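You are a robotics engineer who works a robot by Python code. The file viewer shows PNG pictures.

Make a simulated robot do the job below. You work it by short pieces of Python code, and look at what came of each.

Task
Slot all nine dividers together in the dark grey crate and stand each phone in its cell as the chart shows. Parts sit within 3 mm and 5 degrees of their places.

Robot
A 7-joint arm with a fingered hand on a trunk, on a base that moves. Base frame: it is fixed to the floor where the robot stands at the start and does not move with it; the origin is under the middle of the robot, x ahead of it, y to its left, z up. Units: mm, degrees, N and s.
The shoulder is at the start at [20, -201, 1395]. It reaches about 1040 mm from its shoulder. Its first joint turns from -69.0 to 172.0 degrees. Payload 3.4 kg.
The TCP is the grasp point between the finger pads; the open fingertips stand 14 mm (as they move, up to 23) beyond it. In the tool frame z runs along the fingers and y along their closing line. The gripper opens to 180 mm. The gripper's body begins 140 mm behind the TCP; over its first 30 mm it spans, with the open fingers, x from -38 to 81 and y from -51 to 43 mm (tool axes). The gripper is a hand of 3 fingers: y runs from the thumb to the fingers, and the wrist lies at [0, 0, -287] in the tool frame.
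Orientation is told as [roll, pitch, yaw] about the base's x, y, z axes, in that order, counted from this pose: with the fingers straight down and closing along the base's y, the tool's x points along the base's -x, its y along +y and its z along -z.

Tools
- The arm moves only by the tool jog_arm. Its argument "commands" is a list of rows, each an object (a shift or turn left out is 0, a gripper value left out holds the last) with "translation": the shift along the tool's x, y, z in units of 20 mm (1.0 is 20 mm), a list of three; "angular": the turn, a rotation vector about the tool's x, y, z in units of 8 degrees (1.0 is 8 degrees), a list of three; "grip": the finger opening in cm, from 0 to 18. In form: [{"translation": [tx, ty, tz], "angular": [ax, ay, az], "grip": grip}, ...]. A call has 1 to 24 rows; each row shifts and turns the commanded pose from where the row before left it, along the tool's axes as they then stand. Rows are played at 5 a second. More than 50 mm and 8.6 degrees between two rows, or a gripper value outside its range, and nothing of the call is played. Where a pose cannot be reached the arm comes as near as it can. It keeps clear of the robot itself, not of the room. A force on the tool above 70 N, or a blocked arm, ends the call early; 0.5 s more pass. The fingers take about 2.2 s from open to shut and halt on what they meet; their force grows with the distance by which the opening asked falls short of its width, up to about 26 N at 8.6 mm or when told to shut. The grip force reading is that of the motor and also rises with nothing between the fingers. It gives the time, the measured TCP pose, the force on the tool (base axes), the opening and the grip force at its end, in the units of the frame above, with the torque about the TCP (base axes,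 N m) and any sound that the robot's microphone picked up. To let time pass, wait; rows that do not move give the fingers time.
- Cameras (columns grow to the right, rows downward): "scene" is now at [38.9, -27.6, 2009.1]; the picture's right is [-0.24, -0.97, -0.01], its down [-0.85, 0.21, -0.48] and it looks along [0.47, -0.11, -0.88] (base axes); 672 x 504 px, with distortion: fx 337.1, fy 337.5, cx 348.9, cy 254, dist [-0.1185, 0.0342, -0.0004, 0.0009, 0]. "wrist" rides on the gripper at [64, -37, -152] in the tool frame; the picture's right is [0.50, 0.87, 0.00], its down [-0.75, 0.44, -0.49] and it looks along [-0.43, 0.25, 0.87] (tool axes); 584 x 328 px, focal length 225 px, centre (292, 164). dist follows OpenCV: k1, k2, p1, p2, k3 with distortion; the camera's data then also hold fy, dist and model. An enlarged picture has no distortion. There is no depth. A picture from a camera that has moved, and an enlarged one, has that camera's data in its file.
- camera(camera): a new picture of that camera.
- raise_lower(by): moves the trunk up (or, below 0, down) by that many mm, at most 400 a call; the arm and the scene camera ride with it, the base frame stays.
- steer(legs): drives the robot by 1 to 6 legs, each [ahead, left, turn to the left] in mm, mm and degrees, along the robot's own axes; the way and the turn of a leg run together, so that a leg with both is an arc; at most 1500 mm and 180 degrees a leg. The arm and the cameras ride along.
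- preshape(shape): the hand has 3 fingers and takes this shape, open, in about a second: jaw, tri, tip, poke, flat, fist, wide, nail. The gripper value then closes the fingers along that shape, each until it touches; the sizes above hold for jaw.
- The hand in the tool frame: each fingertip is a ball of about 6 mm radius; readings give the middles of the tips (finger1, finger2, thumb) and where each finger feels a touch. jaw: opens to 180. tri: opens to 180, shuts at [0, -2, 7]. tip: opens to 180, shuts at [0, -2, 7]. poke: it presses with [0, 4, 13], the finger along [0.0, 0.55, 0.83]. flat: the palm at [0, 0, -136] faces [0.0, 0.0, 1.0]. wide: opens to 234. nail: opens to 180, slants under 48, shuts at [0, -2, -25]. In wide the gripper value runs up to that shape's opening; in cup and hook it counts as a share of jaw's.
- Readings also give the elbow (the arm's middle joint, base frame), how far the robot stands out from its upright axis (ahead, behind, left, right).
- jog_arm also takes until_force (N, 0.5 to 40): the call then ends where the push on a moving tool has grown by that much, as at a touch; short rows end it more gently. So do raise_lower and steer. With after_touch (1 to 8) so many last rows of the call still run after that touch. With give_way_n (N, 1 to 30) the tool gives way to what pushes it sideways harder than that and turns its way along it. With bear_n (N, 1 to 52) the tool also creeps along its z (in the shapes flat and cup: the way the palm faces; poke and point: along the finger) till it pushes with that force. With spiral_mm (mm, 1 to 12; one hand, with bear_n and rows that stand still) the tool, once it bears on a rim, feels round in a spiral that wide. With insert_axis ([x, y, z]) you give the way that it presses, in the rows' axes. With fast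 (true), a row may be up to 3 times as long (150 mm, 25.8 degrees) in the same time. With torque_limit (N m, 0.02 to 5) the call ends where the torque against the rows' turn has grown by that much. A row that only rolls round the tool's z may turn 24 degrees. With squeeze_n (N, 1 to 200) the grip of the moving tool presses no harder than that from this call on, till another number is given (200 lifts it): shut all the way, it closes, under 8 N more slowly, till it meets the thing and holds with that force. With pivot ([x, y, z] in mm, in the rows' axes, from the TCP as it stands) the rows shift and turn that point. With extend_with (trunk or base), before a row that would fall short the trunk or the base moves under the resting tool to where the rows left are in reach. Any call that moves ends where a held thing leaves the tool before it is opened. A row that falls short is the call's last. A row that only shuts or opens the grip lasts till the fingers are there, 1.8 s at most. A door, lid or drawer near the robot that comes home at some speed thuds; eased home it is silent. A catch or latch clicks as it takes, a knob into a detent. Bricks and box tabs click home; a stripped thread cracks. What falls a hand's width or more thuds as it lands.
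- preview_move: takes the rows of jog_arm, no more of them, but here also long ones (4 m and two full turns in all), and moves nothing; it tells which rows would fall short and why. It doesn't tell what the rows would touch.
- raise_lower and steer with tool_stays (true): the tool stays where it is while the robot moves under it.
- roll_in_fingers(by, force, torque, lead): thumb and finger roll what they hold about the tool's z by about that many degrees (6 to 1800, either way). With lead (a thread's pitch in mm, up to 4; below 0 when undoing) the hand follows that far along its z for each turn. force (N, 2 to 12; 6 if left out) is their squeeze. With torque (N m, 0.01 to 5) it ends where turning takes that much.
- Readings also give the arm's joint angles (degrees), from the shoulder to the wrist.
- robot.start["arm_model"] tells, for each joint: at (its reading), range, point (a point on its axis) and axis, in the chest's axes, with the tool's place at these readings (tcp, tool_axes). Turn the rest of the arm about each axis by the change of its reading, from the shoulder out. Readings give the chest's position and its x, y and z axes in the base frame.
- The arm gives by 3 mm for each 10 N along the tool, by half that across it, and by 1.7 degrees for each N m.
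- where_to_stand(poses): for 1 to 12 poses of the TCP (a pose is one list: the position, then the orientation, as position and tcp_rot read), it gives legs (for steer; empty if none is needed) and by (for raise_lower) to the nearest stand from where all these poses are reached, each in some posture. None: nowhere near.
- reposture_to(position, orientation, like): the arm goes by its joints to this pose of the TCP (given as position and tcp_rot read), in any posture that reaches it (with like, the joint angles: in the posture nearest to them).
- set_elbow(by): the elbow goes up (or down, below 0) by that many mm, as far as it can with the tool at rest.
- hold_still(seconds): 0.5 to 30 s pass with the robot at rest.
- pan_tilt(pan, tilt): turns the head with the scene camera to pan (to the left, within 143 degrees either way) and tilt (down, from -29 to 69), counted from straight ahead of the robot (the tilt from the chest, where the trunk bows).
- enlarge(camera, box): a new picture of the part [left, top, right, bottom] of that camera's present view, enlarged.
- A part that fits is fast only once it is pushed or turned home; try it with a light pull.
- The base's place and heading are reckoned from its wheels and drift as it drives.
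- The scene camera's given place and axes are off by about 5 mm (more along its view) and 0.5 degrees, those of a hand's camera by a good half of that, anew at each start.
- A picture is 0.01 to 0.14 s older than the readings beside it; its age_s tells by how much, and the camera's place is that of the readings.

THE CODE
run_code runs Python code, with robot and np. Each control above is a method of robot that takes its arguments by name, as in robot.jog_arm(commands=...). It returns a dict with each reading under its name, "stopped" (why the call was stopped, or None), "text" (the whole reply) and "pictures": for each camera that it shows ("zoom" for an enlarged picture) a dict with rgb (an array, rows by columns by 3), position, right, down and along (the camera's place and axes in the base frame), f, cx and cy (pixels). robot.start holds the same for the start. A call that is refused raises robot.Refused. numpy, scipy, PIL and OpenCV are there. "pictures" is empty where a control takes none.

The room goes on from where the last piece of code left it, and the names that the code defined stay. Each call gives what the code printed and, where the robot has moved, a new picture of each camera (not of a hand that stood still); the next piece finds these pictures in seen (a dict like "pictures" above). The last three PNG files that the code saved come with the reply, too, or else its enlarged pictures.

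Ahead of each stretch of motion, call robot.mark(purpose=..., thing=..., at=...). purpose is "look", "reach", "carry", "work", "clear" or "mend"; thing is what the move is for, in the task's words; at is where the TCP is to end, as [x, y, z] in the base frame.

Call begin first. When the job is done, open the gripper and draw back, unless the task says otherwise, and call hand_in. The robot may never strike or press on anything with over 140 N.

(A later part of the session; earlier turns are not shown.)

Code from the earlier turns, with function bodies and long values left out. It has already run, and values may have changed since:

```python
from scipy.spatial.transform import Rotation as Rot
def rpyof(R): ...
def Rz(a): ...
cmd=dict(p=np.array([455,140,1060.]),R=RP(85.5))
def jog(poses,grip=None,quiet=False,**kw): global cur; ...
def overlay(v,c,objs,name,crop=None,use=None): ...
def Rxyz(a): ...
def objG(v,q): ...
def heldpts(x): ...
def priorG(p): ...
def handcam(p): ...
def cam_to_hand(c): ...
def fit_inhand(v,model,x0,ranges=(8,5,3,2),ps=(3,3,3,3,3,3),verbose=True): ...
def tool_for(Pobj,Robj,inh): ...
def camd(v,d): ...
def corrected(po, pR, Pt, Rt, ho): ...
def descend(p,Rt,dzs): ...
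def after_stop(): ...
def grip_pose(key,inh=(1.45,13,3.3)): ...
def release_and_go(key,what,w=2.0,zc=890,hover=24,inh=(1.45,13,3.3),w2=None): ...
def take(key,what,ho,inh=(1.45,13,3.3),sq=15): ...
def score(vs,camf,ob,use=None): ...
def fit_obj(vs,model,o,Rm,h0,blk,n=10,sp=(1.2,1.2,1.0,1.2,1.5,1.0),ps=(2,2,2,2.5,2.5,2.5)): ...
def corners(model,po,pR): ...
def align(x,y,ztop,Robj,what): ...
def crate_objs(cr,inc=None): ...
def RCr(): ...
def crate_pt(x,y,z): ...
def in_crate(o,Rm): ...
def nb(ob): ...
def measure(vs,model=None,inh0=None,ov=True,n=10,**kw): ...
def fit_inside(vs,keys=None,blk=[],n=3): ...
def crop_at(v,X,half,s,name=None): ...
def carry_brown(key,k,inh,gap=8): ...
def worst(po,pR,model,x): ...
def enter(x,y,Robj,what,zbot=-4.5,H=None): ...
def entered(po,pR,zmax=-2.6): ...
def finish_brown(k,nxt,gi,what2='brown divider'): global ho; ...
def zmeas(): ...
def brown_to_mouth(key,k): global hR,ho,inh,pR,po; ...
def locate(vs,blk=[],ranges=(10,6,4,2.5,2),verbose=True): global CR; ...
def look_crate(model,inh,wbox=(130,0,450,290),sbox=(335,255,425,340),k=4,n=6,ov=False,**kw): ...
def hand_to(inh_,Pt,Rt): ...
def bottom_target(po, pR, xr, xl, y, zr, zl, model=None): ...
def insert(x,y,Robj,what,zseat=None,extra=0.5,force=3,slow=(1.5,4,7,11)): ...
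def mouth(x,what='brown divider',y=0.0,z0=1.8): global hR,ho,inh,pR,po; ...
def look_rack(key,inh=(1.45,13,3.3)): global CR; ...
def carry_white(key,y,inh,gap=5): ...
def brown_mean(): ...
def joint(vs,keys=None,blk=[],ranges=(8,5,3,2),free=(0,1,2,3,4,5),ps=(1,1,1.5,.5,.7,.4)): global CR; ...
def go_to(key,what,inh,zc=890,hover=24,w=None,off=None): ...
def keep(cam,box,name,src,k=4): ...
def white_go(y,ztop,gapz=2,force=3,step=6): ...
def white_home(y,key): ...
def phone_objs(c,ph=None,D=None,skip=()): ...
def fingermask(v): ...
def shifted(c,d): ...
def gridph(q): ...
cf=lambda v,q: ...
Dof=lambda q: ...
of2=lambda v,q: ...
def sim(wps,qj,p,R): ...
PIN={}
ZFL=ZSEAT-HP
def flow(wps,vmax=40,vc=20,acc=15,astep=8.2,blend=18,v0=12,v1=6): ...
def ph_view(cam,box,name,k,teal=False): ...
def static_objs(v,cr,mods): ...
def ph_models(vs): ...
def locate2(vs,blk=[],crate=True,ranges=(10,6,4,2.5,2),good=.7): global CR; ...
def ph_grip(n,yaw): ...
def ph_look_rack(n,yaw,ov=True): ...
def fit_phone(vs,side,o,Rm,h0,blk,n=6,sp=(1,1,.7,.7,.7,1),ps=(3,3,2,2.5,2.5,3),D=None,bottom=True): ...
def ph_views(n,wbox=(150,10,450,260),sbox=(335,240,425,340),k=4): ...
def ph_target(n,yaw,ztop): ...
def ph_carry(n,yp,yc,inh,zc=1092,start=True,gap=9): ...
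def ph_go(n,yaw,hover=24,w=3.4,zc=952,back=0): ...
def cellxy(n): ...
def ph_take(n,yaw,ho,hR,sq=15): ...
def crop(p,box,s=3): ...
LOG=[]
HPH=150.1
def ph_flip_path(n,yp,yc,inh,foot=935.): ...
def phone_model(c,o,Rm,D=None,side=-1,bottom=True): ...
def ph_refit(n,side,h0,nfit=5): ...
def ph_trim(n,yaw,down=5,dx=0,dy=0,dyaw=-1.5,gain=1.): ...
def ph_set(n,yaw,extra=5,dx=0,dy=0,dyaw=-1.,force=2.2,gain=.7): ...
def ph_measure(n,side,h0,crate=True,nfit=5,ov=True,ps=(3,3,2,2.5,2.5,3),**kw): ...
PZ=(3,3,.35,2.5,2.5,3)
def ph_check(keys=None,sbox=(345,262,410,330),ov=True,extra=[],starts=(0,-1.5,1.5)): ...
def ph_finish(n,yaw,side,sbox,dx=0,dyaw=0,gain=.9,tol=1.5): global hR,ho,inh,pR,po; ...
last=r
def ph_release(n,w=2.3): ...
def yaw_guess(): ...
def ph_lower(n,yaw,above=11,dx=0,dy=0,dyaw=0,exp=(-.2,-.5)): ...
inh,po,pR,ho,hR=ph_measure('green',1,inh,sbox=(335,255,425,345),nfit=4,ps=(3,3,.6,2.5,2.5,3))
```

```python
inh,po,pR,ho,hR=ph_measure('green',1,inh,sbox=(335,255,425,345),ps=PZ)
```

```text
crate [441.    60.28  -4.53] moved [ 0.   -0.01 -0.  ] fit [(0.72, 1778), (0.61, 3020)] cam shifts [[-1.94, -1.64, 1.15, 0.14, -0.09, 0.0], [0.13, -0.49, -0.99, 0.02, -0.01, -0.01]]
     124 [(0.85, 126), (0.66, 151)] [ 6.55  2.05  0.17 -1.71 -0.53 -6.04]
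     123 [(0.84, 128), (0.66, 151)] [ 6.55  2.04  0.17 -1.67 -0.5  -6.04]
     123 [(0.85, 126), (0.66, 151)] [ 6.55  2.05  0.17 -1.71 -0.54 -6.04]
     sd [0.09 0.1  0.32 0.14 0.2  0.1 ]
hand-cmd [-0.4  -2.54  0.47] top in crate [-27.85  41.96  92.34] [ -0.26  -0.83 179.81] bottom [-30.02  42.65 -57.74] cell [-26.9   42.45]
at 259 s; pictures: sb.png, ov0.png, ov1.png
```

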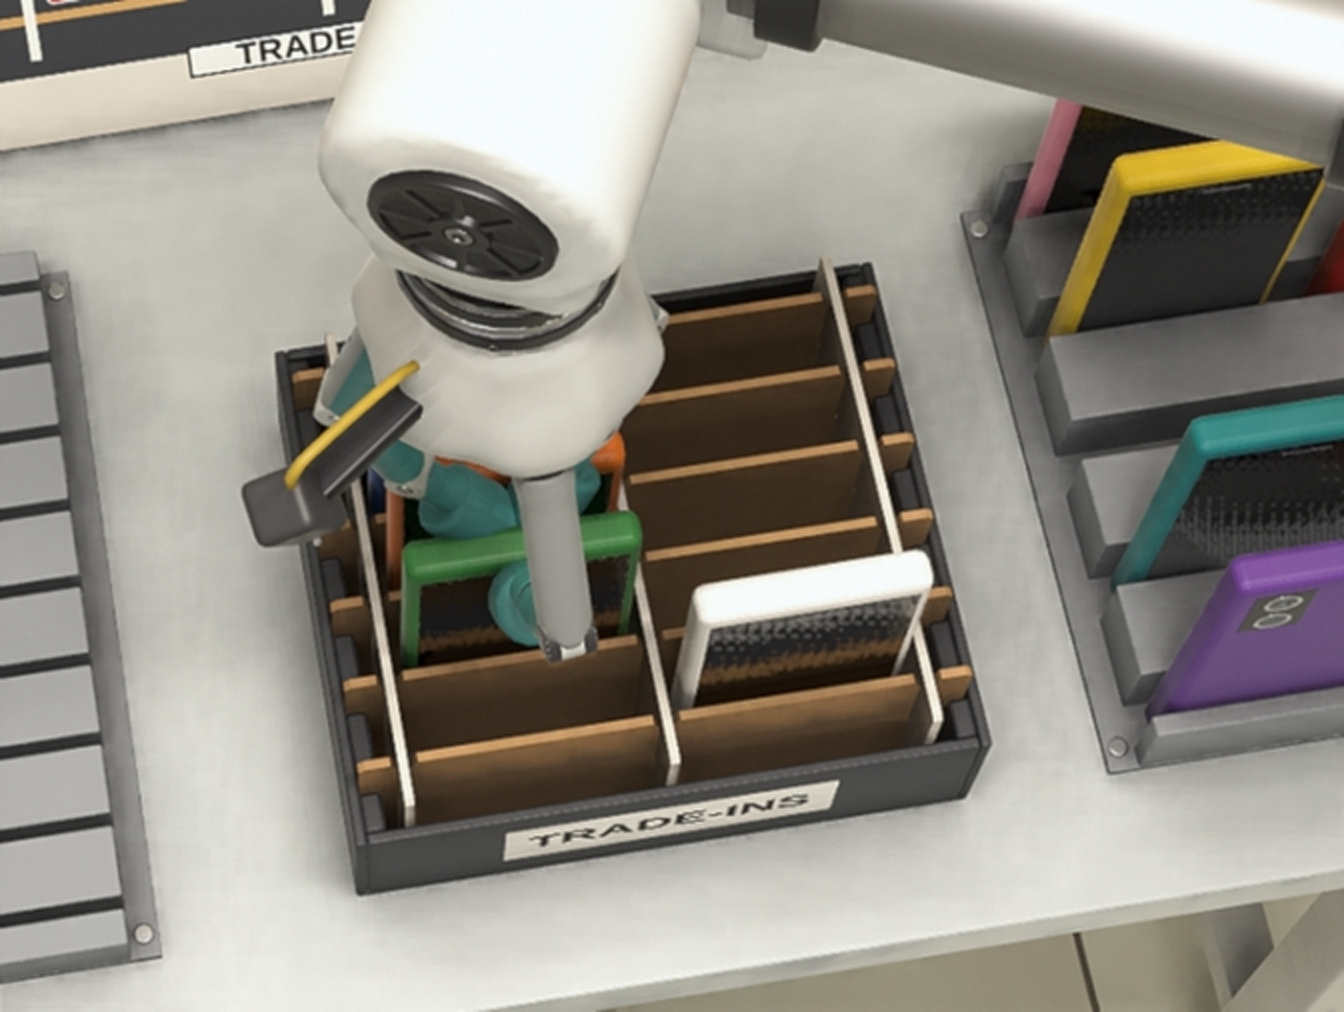

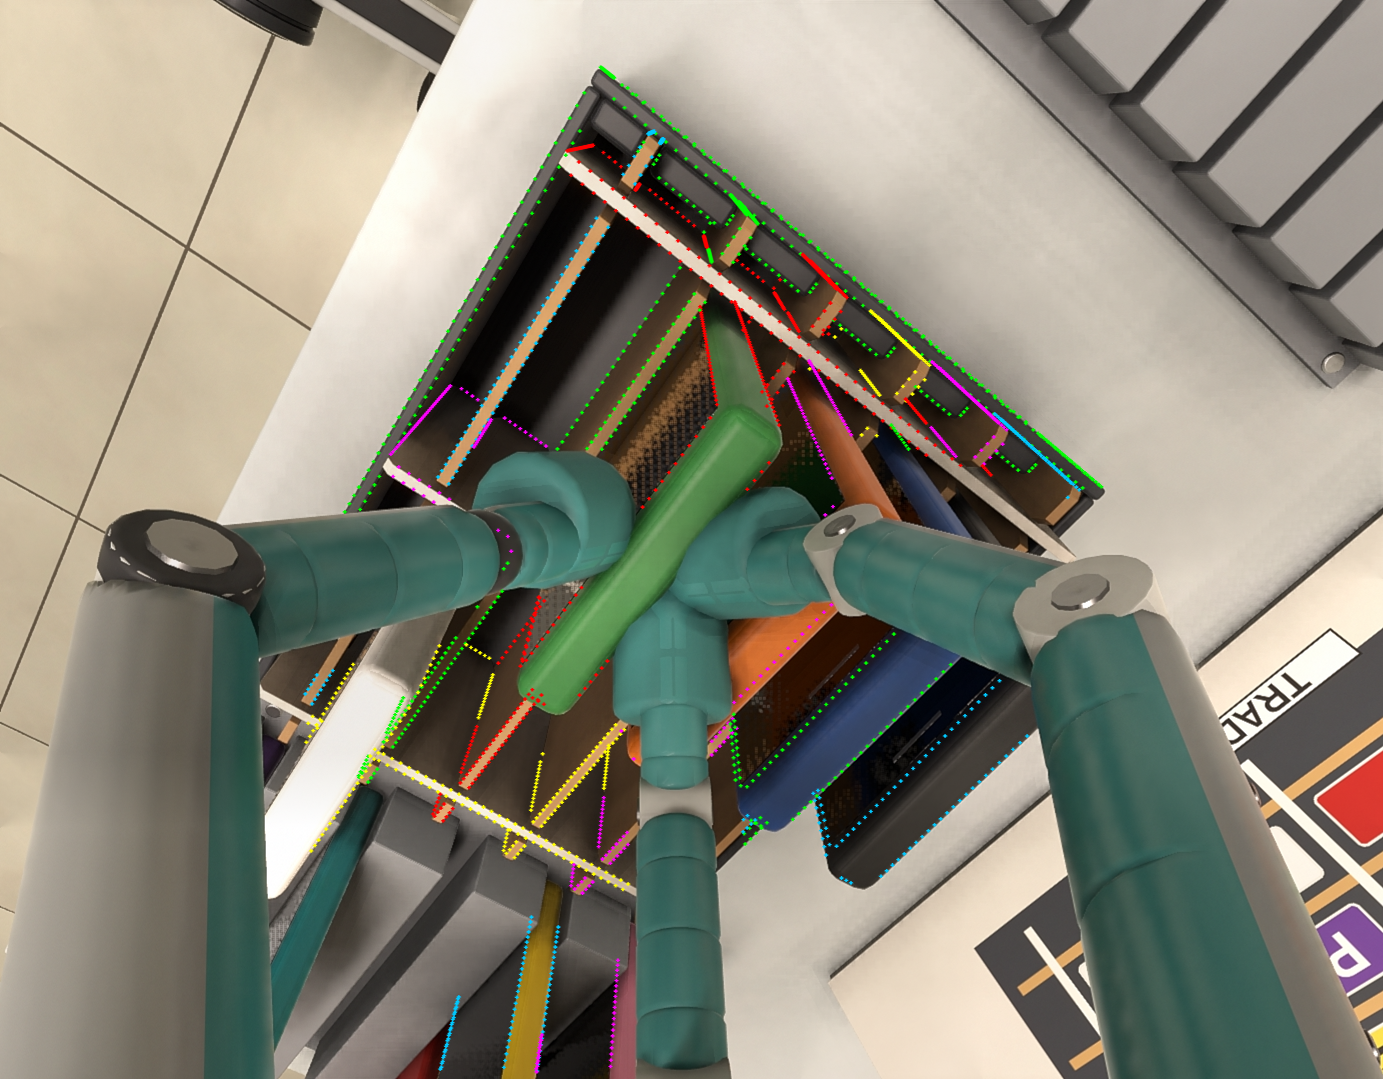

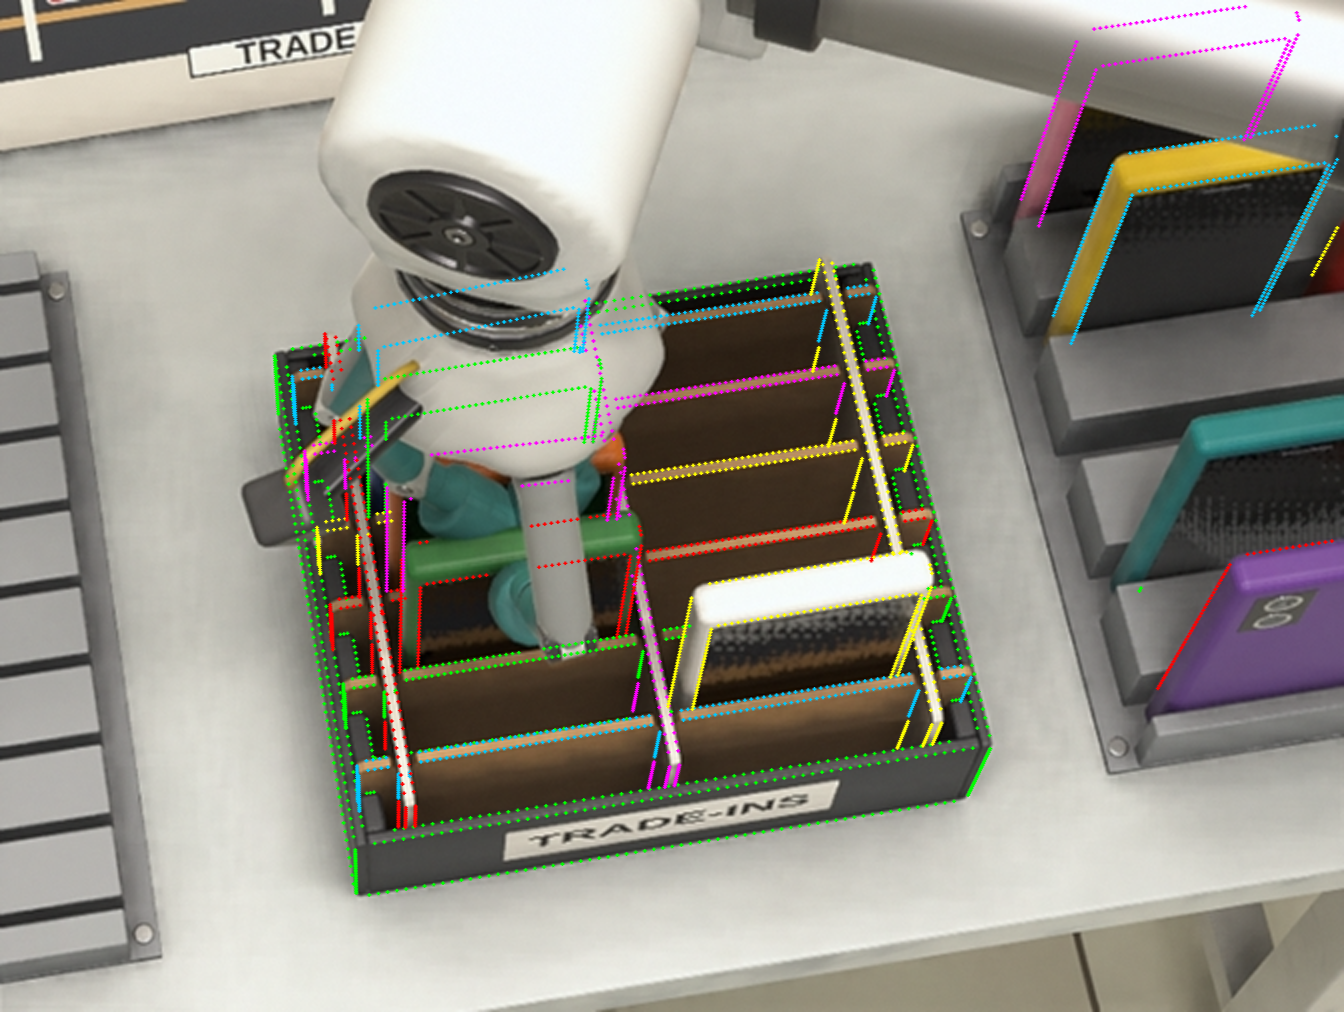

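```python
Rc=RCr()
dR=Rc@Rot.from_euler('y',-0.7,degrees=True).as_matrix()@Rc.T
p1=cmd['p']+Rc@[0.9,0,.4]+(dR@(ho-po)-(ho-po))
robot.mark(purpose='carry',thing='green phone',at=p1.round(1).tolist())
r=jog([(p1,dR@cmd['R'])]*3)
inh,po,pR,ho,hR=ph_measure('green',1,inh,sbox=(335,255,425,345),ps=PZ)
```

```text
{'time_s': 260.0, 'position': [425.1, 107.4, 918.5], 'tcp_rot': [0.2, -1.5, -88.7], 'contact_force': [0.0, 0.6, -2.0], 'wrist_torque': [-0.02, -0.02, -0.03], 'width': 14.5, 'finger_force': 15.2, 'fingertips': [[1.0, 3.8, 5.4], [-8.7, 3.0, 4.9], [0.3, -15.7, 5.8]], 'stopped': None}
  >> ['mean force: [0.31, -0.2, -2.14]', 'touch: [[-0.3, 0.9, 6.8], [-6.3, 0.9, 4.9], [0.5, -12.3, 5.2]]', "joints allow a turn about the tool's z of: [320.0, -50.0]"]
  cmd [424.35 108.96 918.39] [  0.28  -1.8  -88.85]  camTCP [425.49 106.71 918.06] [  0.09  -1.65 -88.7 ]
crate [441.02  60.25  -4.53] moved [ 0.02 -0.02 -0.  ] fit [(0.74, 1741), (0.61, 3018)] cam shifts [[-2.14, -1.15, 0.57, 0.12, -0.16, 0.04], [0.09, -0.5, -1.03, 0.02, -0.01, -0.01]]
     132 [(0.85, 135), (0.66, 162)] [ 6.53  2.13  0.04 -1.89 -0.47 -6.27]
     131 [(0.85, 135), (0.65, 162)] [ 6.53  2.13  0.04 -1.89 -0.47 -6.27]
     131 [(0.85, 135), (0.65, 162)] [ 6.52  2.13  0.04 -1.9  -0.47 -6.27]
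     sd [0.09 0.1  0.32 0.13 0.18 0.1 ]
hand-cmd [-0.53 -3.07  0.23] top in crate [-27.03  41.35  92.37] [ -0.39  -0.05 179.6 ] bottom [-27.14  42.38 -57.72] cell [-26.9   42.45]
at 260 s; pictures: scene, wrist, sb.png, ov0.png, ov1.png
```

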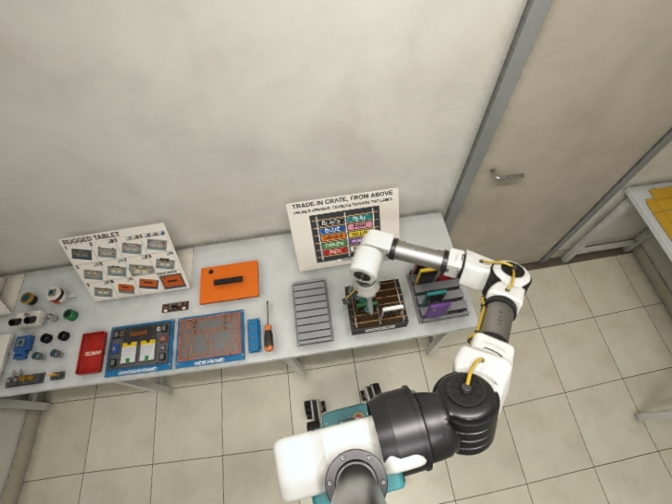

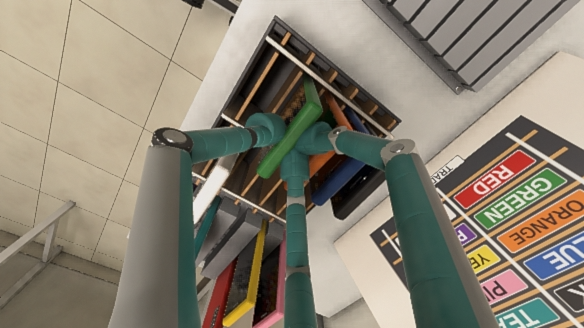

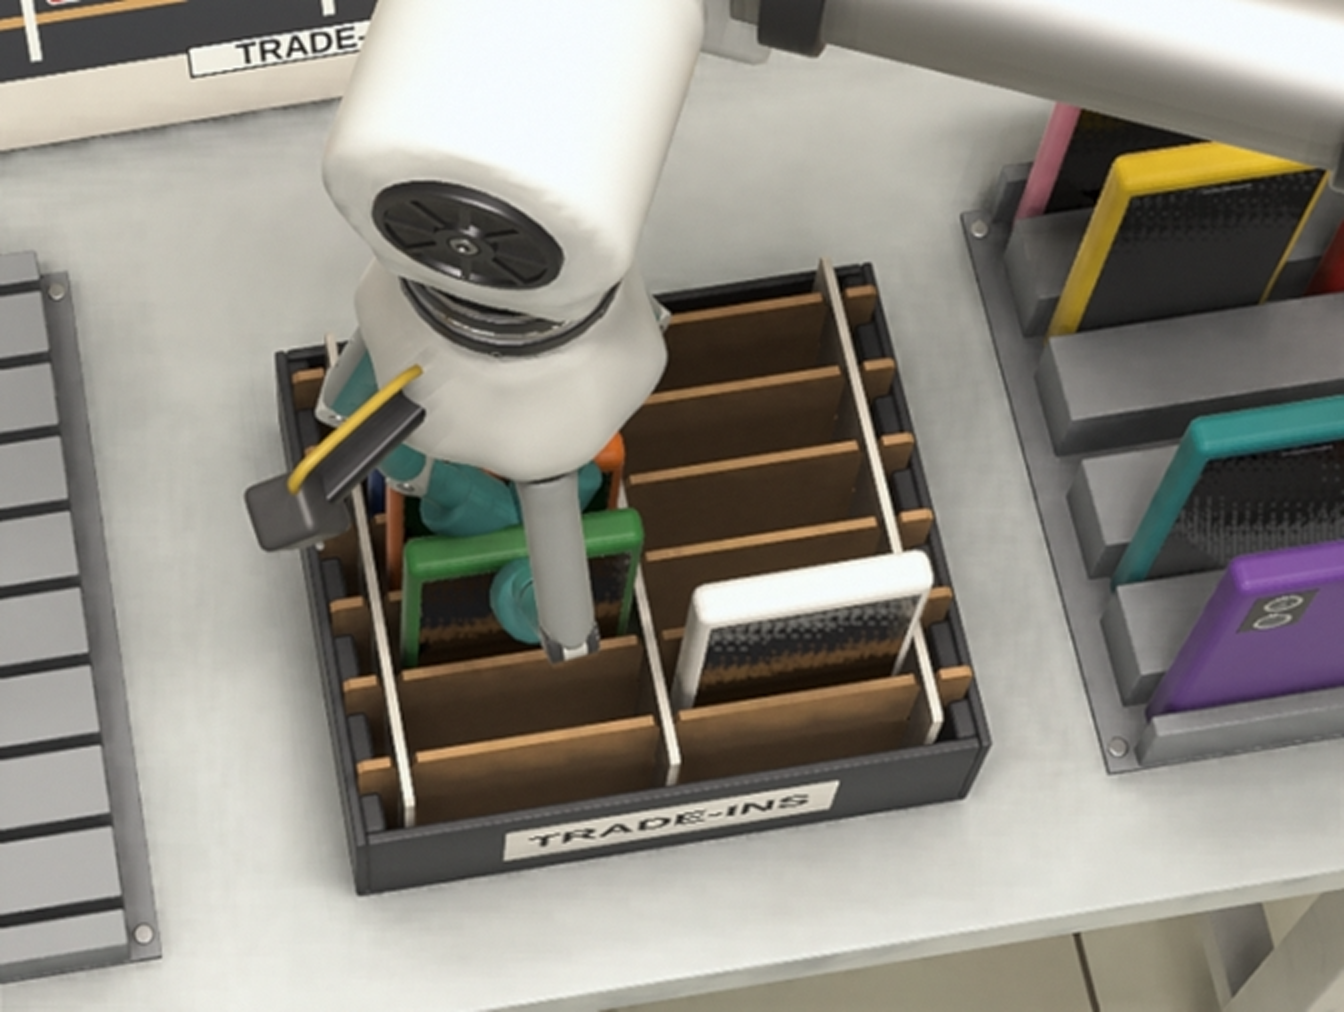

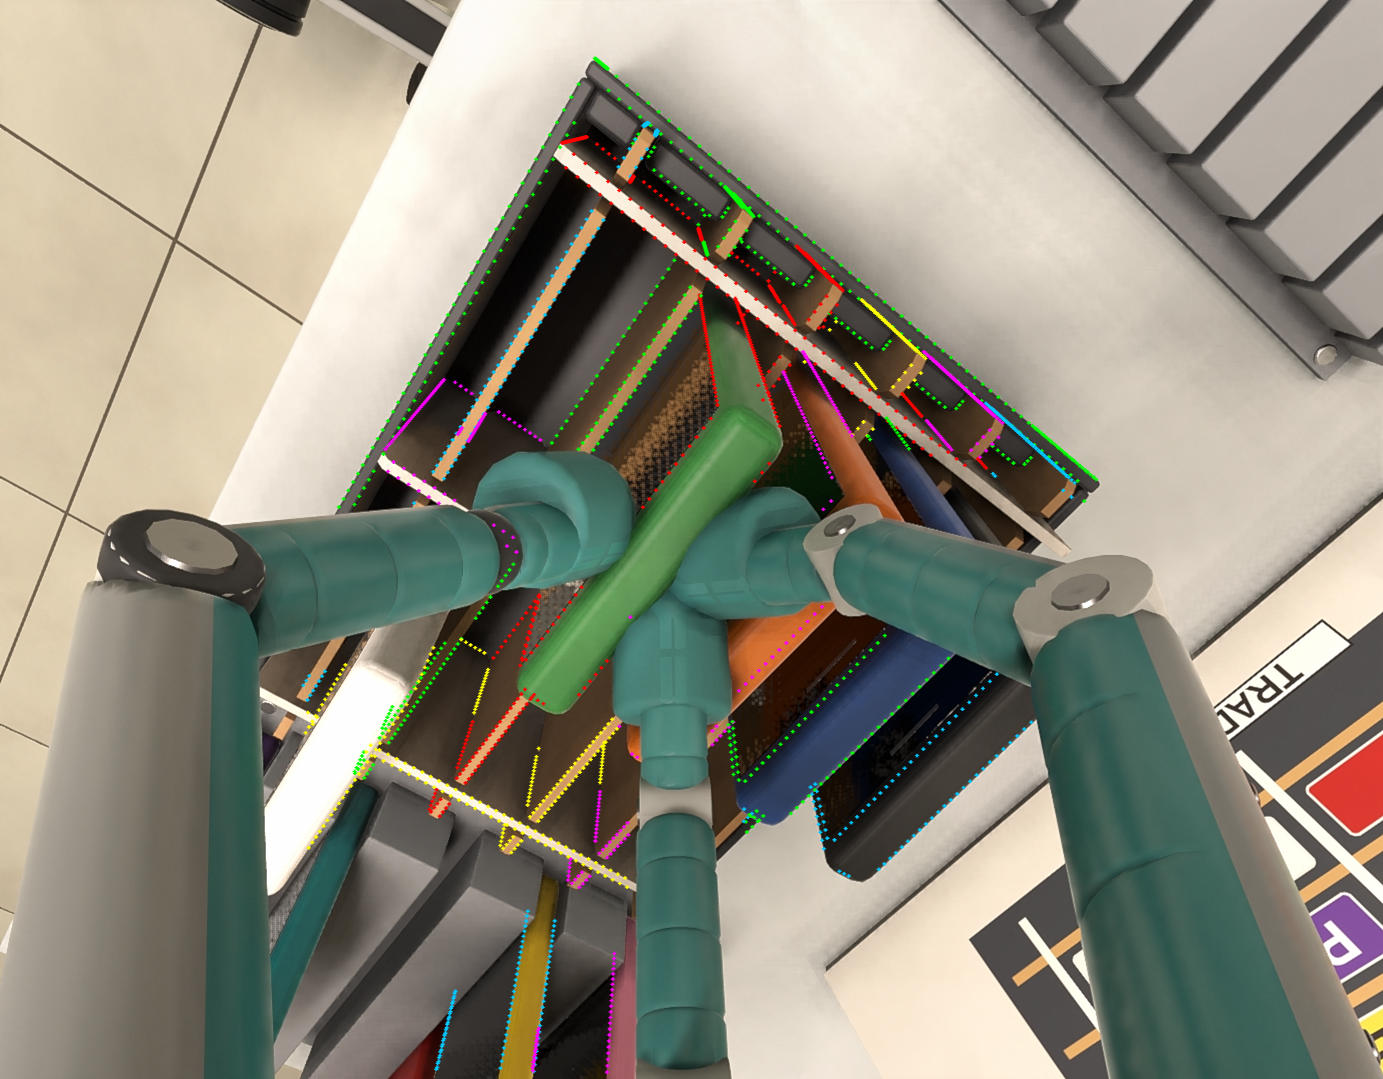

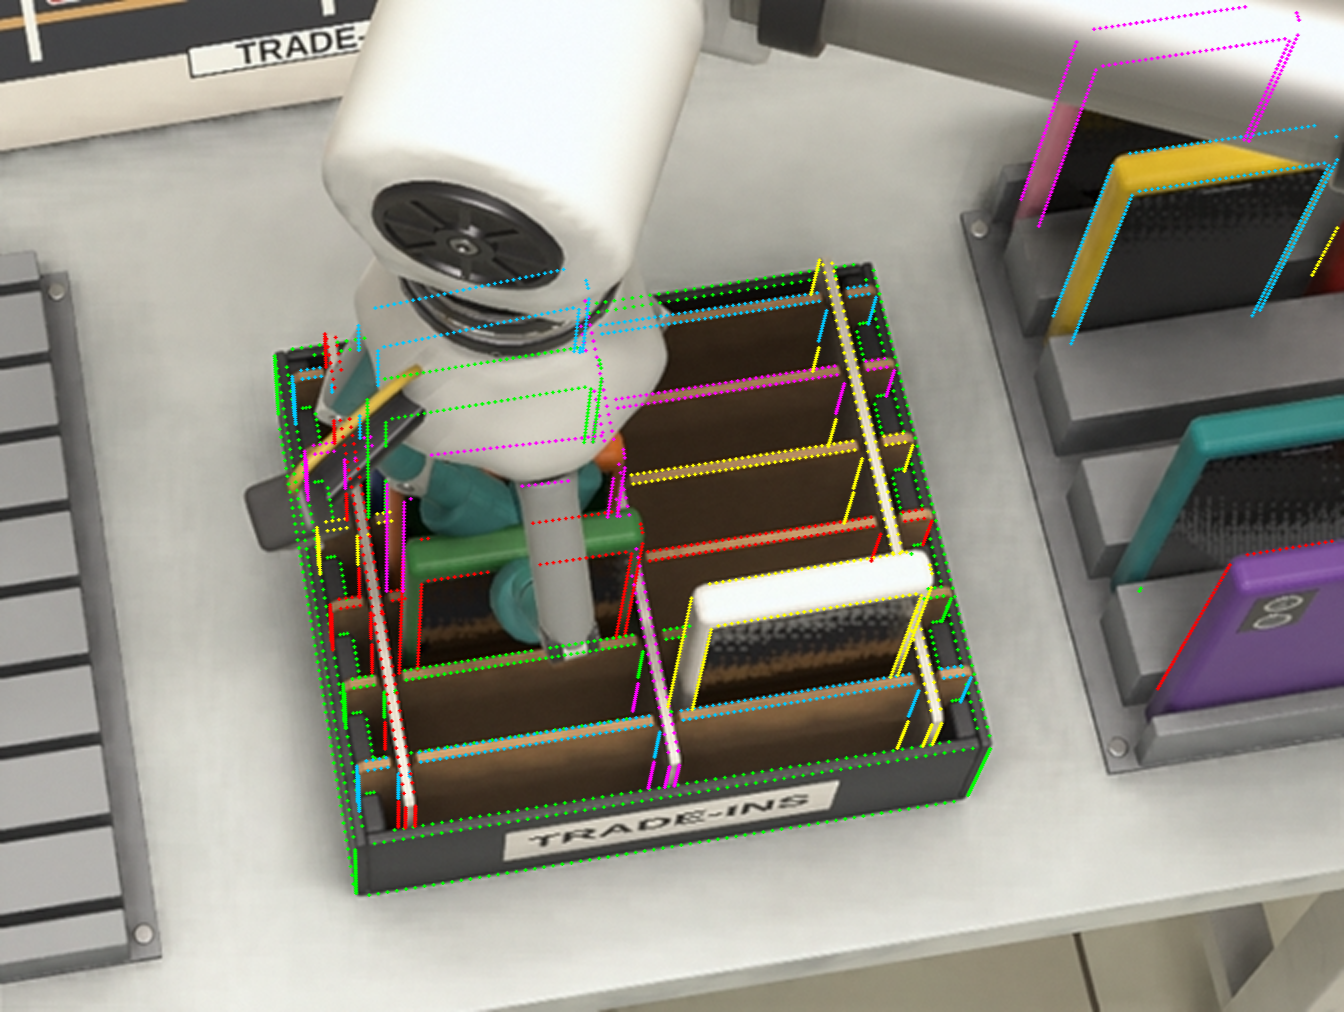

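```python
r=ph_release('green')
h,po,pR,ho,hR=ph_measure('green',1,inh+[.6,0,0,0,0,0],sbox=(335,255,425,345),nfit=3,ps=(3,3,.8,2.5,2.5,3))
```

```text
{'time_s': 261.1, 'position': [425.5, 106.8, 919.3], 'tcp_rot': [0.3, -1.5, -88.7], 'contact_force': [-0.1, 0.3, 0.2], 'wrist_torque': [-0.01, 0.0, -0.01], 'width': 24.2, 'finger_force': 0.1, 'fingertips': [[4.2, 6.1, 6.3], [-11.5, 5.4, 4.5], [-0.6, -20.6, 5.8]], 'stopped': None}
  >> ['mean force: [0.02, 0.26, -0.83]', "joints allow a turn about the tool's z of: [320.0, -50.0]"]
  cmd [424.35 108.96 918.39] [  0.28  -1.8  -88.85]  camTCP [424.05 107.82 919.17] [  0.21  -1.51 -88.66]
crate [440.95  60.27  -4.52] moved [-0.07  0.02  0.01] fit [(0.71, 1792), (0.6, 3014)] cam shifts [[-0.46, -1.65, 0.12, -0.06, -0.15, -0.0], [0.04, -0.51, -1.03, 0.02, -0.0, -0.0]]
     127 [(0.8, 139), (0.65, 162)] [ 7.19  0.96  0.48 -1.68 -0.51 -3.6 ]
     124 [(0.82, 142), (0.6, 165)] [ 7.62  0.62  0.   -1.38 -0.06 -3.6 ]
     123 [(0.82, 142), (0.6, 165)] [ 7.62  0.63  0.01 -1.4  -0.07 -3.61]
     sd [0.12 0.13 0.39 0.15 0.21 0.12]
hand-cmd [-0.36 -2.94  1.07] top in crate [-27.58  42.59  93.61] [  -0.14   -0.05 -177.75] bottom [-27.73  42.96 -56.49] cell [-26.9   42.45]
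at 261 s; pictures: scene, wrist, sb.png, ov0.png, ov1.png
```

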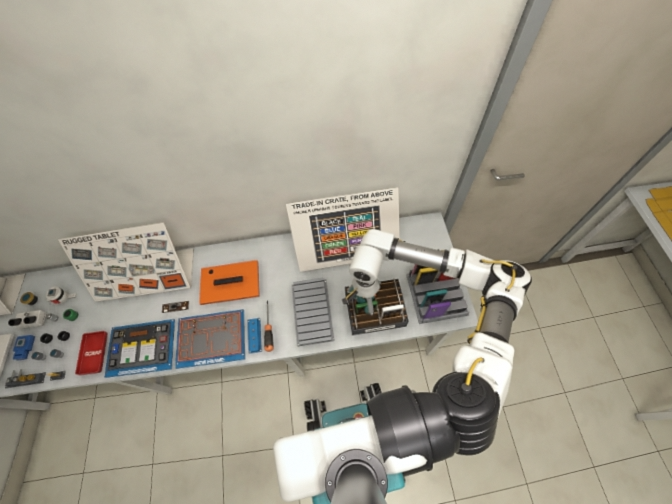

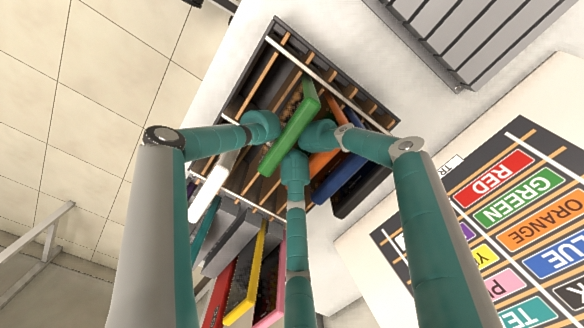

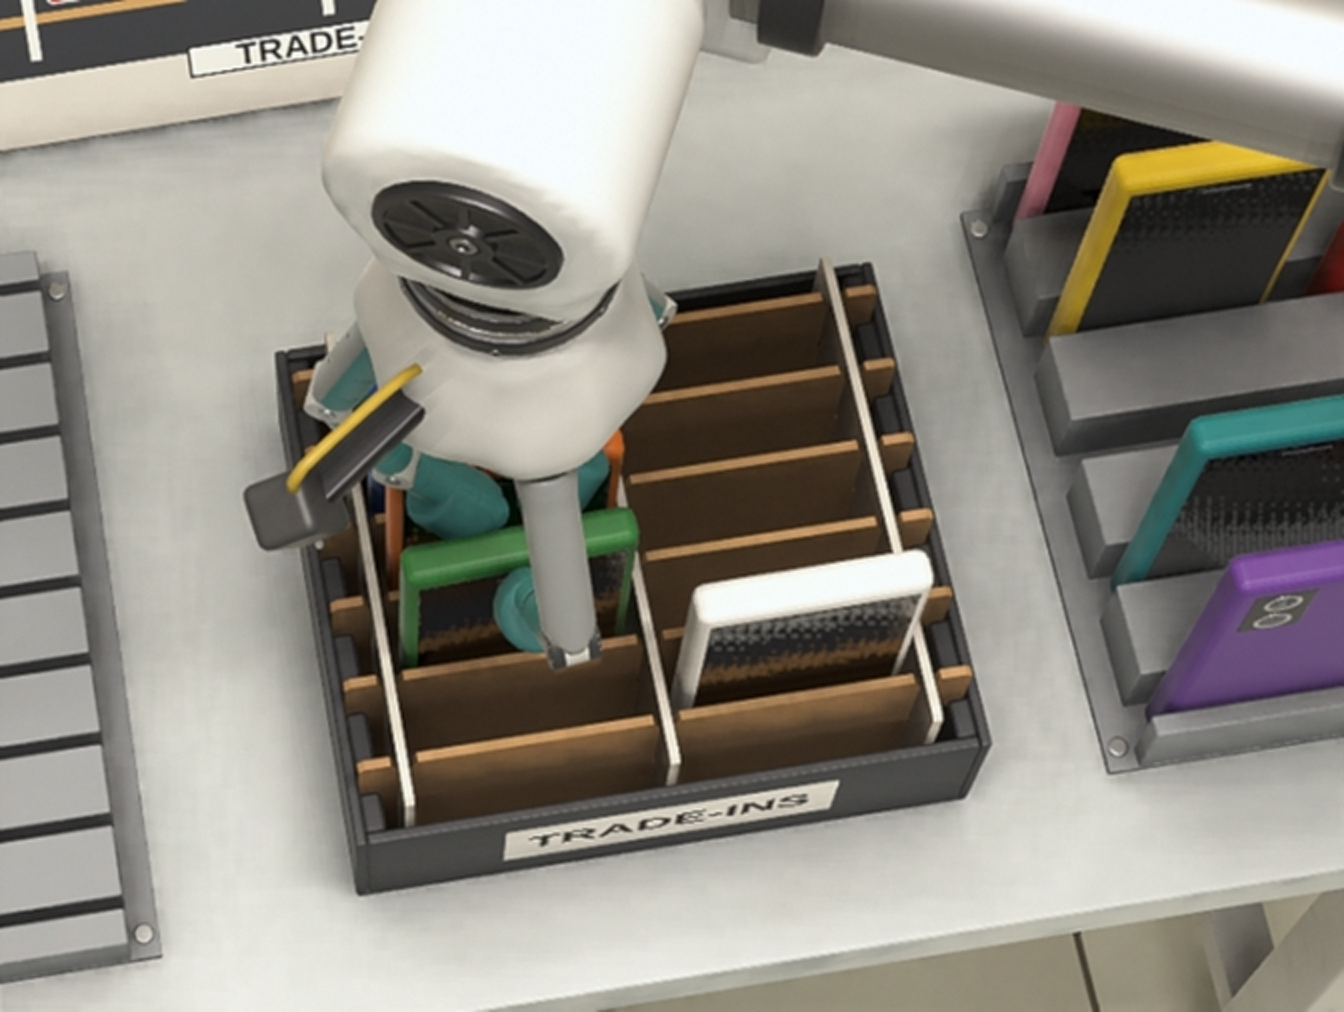

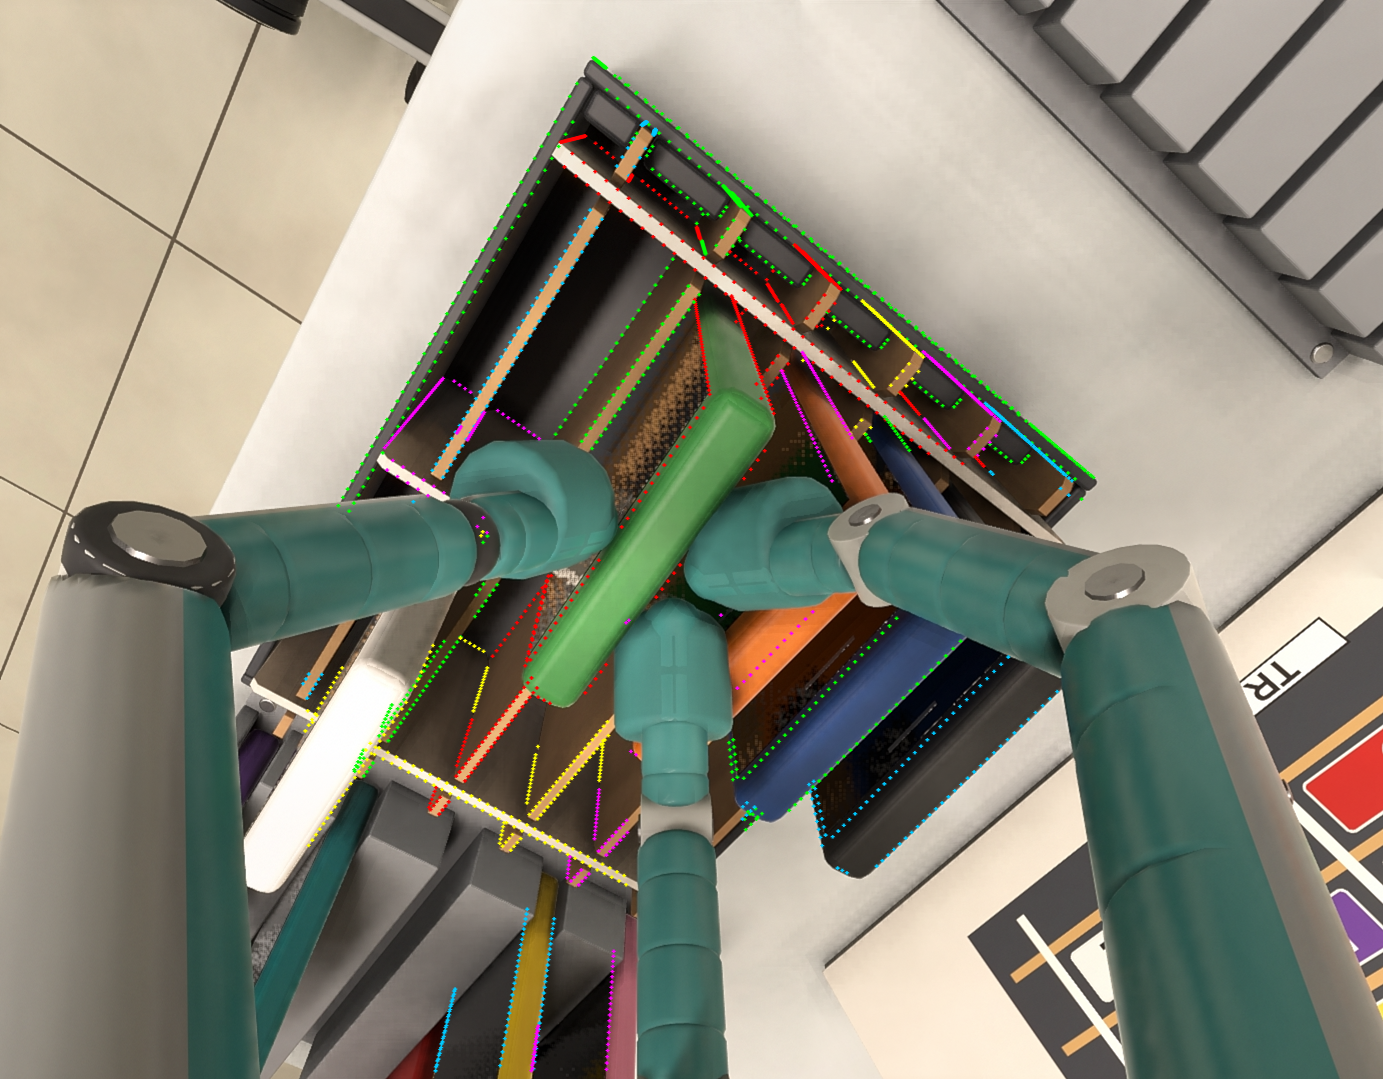

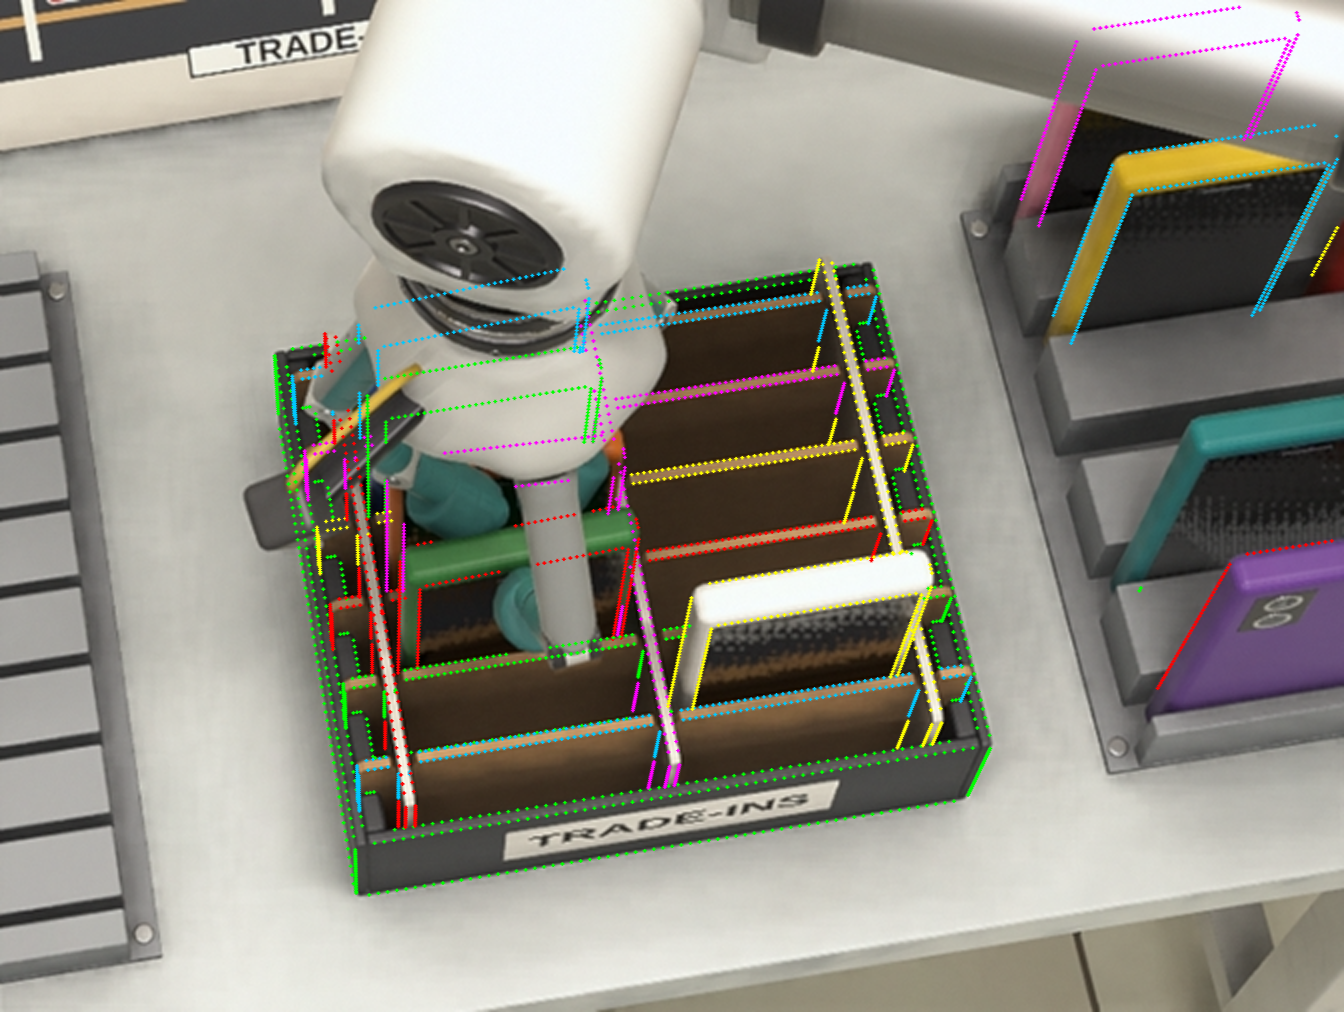

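```python
PIN['green']=np.array([-27.65,42.8,93.3,0,0,2.25])
r=ph_go('purple',265.5,back=0)
ho,hR=ph_look_rack('purple',265.5)
PINb={k:v.copy() for k,v in PIN.items()}
ph_check(sbox=(345,265,412,335))
```

```text
12 every row is in reach
{'time_s': 264.0, 'position': [358.5, -140.9, 938.6], 'tcp_rot': [0.2, 0.0, -94.5], 'contact_force': [-0.3, 0.7, -0.3], 'wrist_torque': [0.0, -0.02, -0.01], 'width': 34.5, 'finger_force': 0.2, 'fingertips': [[19.4, 12.1, 7.4], [-21.2, 11.0, 7.1], [0.7, -22.9, 7.6]], 'stopped': None}
  >> ["joints allow a turn about the tool's z of: [320.0, -20.0]"]
  cmd [ 360.09 -139.25  940.  ] [  0.     0.   -94.44]  camTCP [ 360.13 -140.    938.26] [  0.25   0.   -94.41]
crate [440.95  60.27  -4.52] moved [0. 0. 0.] fit [(0.8, 1030)] cam shifts [[-0.99, 0.5, 0.8, 0.02, 0.05, -0.08]]
hand-cmd [-1.19 -0.23 -1.  ] to go [  1.19   0.53 -22.2 ] rot [-0.01  0.19  0.05]
crate [440.92  60.17  -4.54] moved [-0.03 -0.11 -0.02] fit [(0.7, 3090)] cam shifts [[-0.4, -0.46, -0.63, 0.02, -0.02, -0.01]]
blue off centre [1.03 1.27] yaw 0.6 [(56, np.float64(1.0)), (56, np.float64(1.0)), (48, np.float64(-0.6))]
black off centre [-1.81  0.07] yaw 3.54 [(57, np.float64(-1.8)), (45, np.float64(-0.7)), (45, np.float64(-0.7))]
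orange off centre [-1.39 -0.36] yaw -2.23 [(53, np.float64(-1.4)), (53, np.float64(-1.4)), (43, np.float64(-2.7))]
white off centre [-0.88 -0.51] yaw 0.32 [(78, np.float64(-0.9)), (78, np.float64(-0.9)), (74, np.float64(-1.8))]
green off centre [-0.64  0.29] yaw 1.99 [(70, np.float64(-0.6)), (70, np.float64(-0.7)), (65, np.float64(-1.8))]
at 264 s; pictures: scene, wrist, ov0.png, sc.png, ov1.png
```

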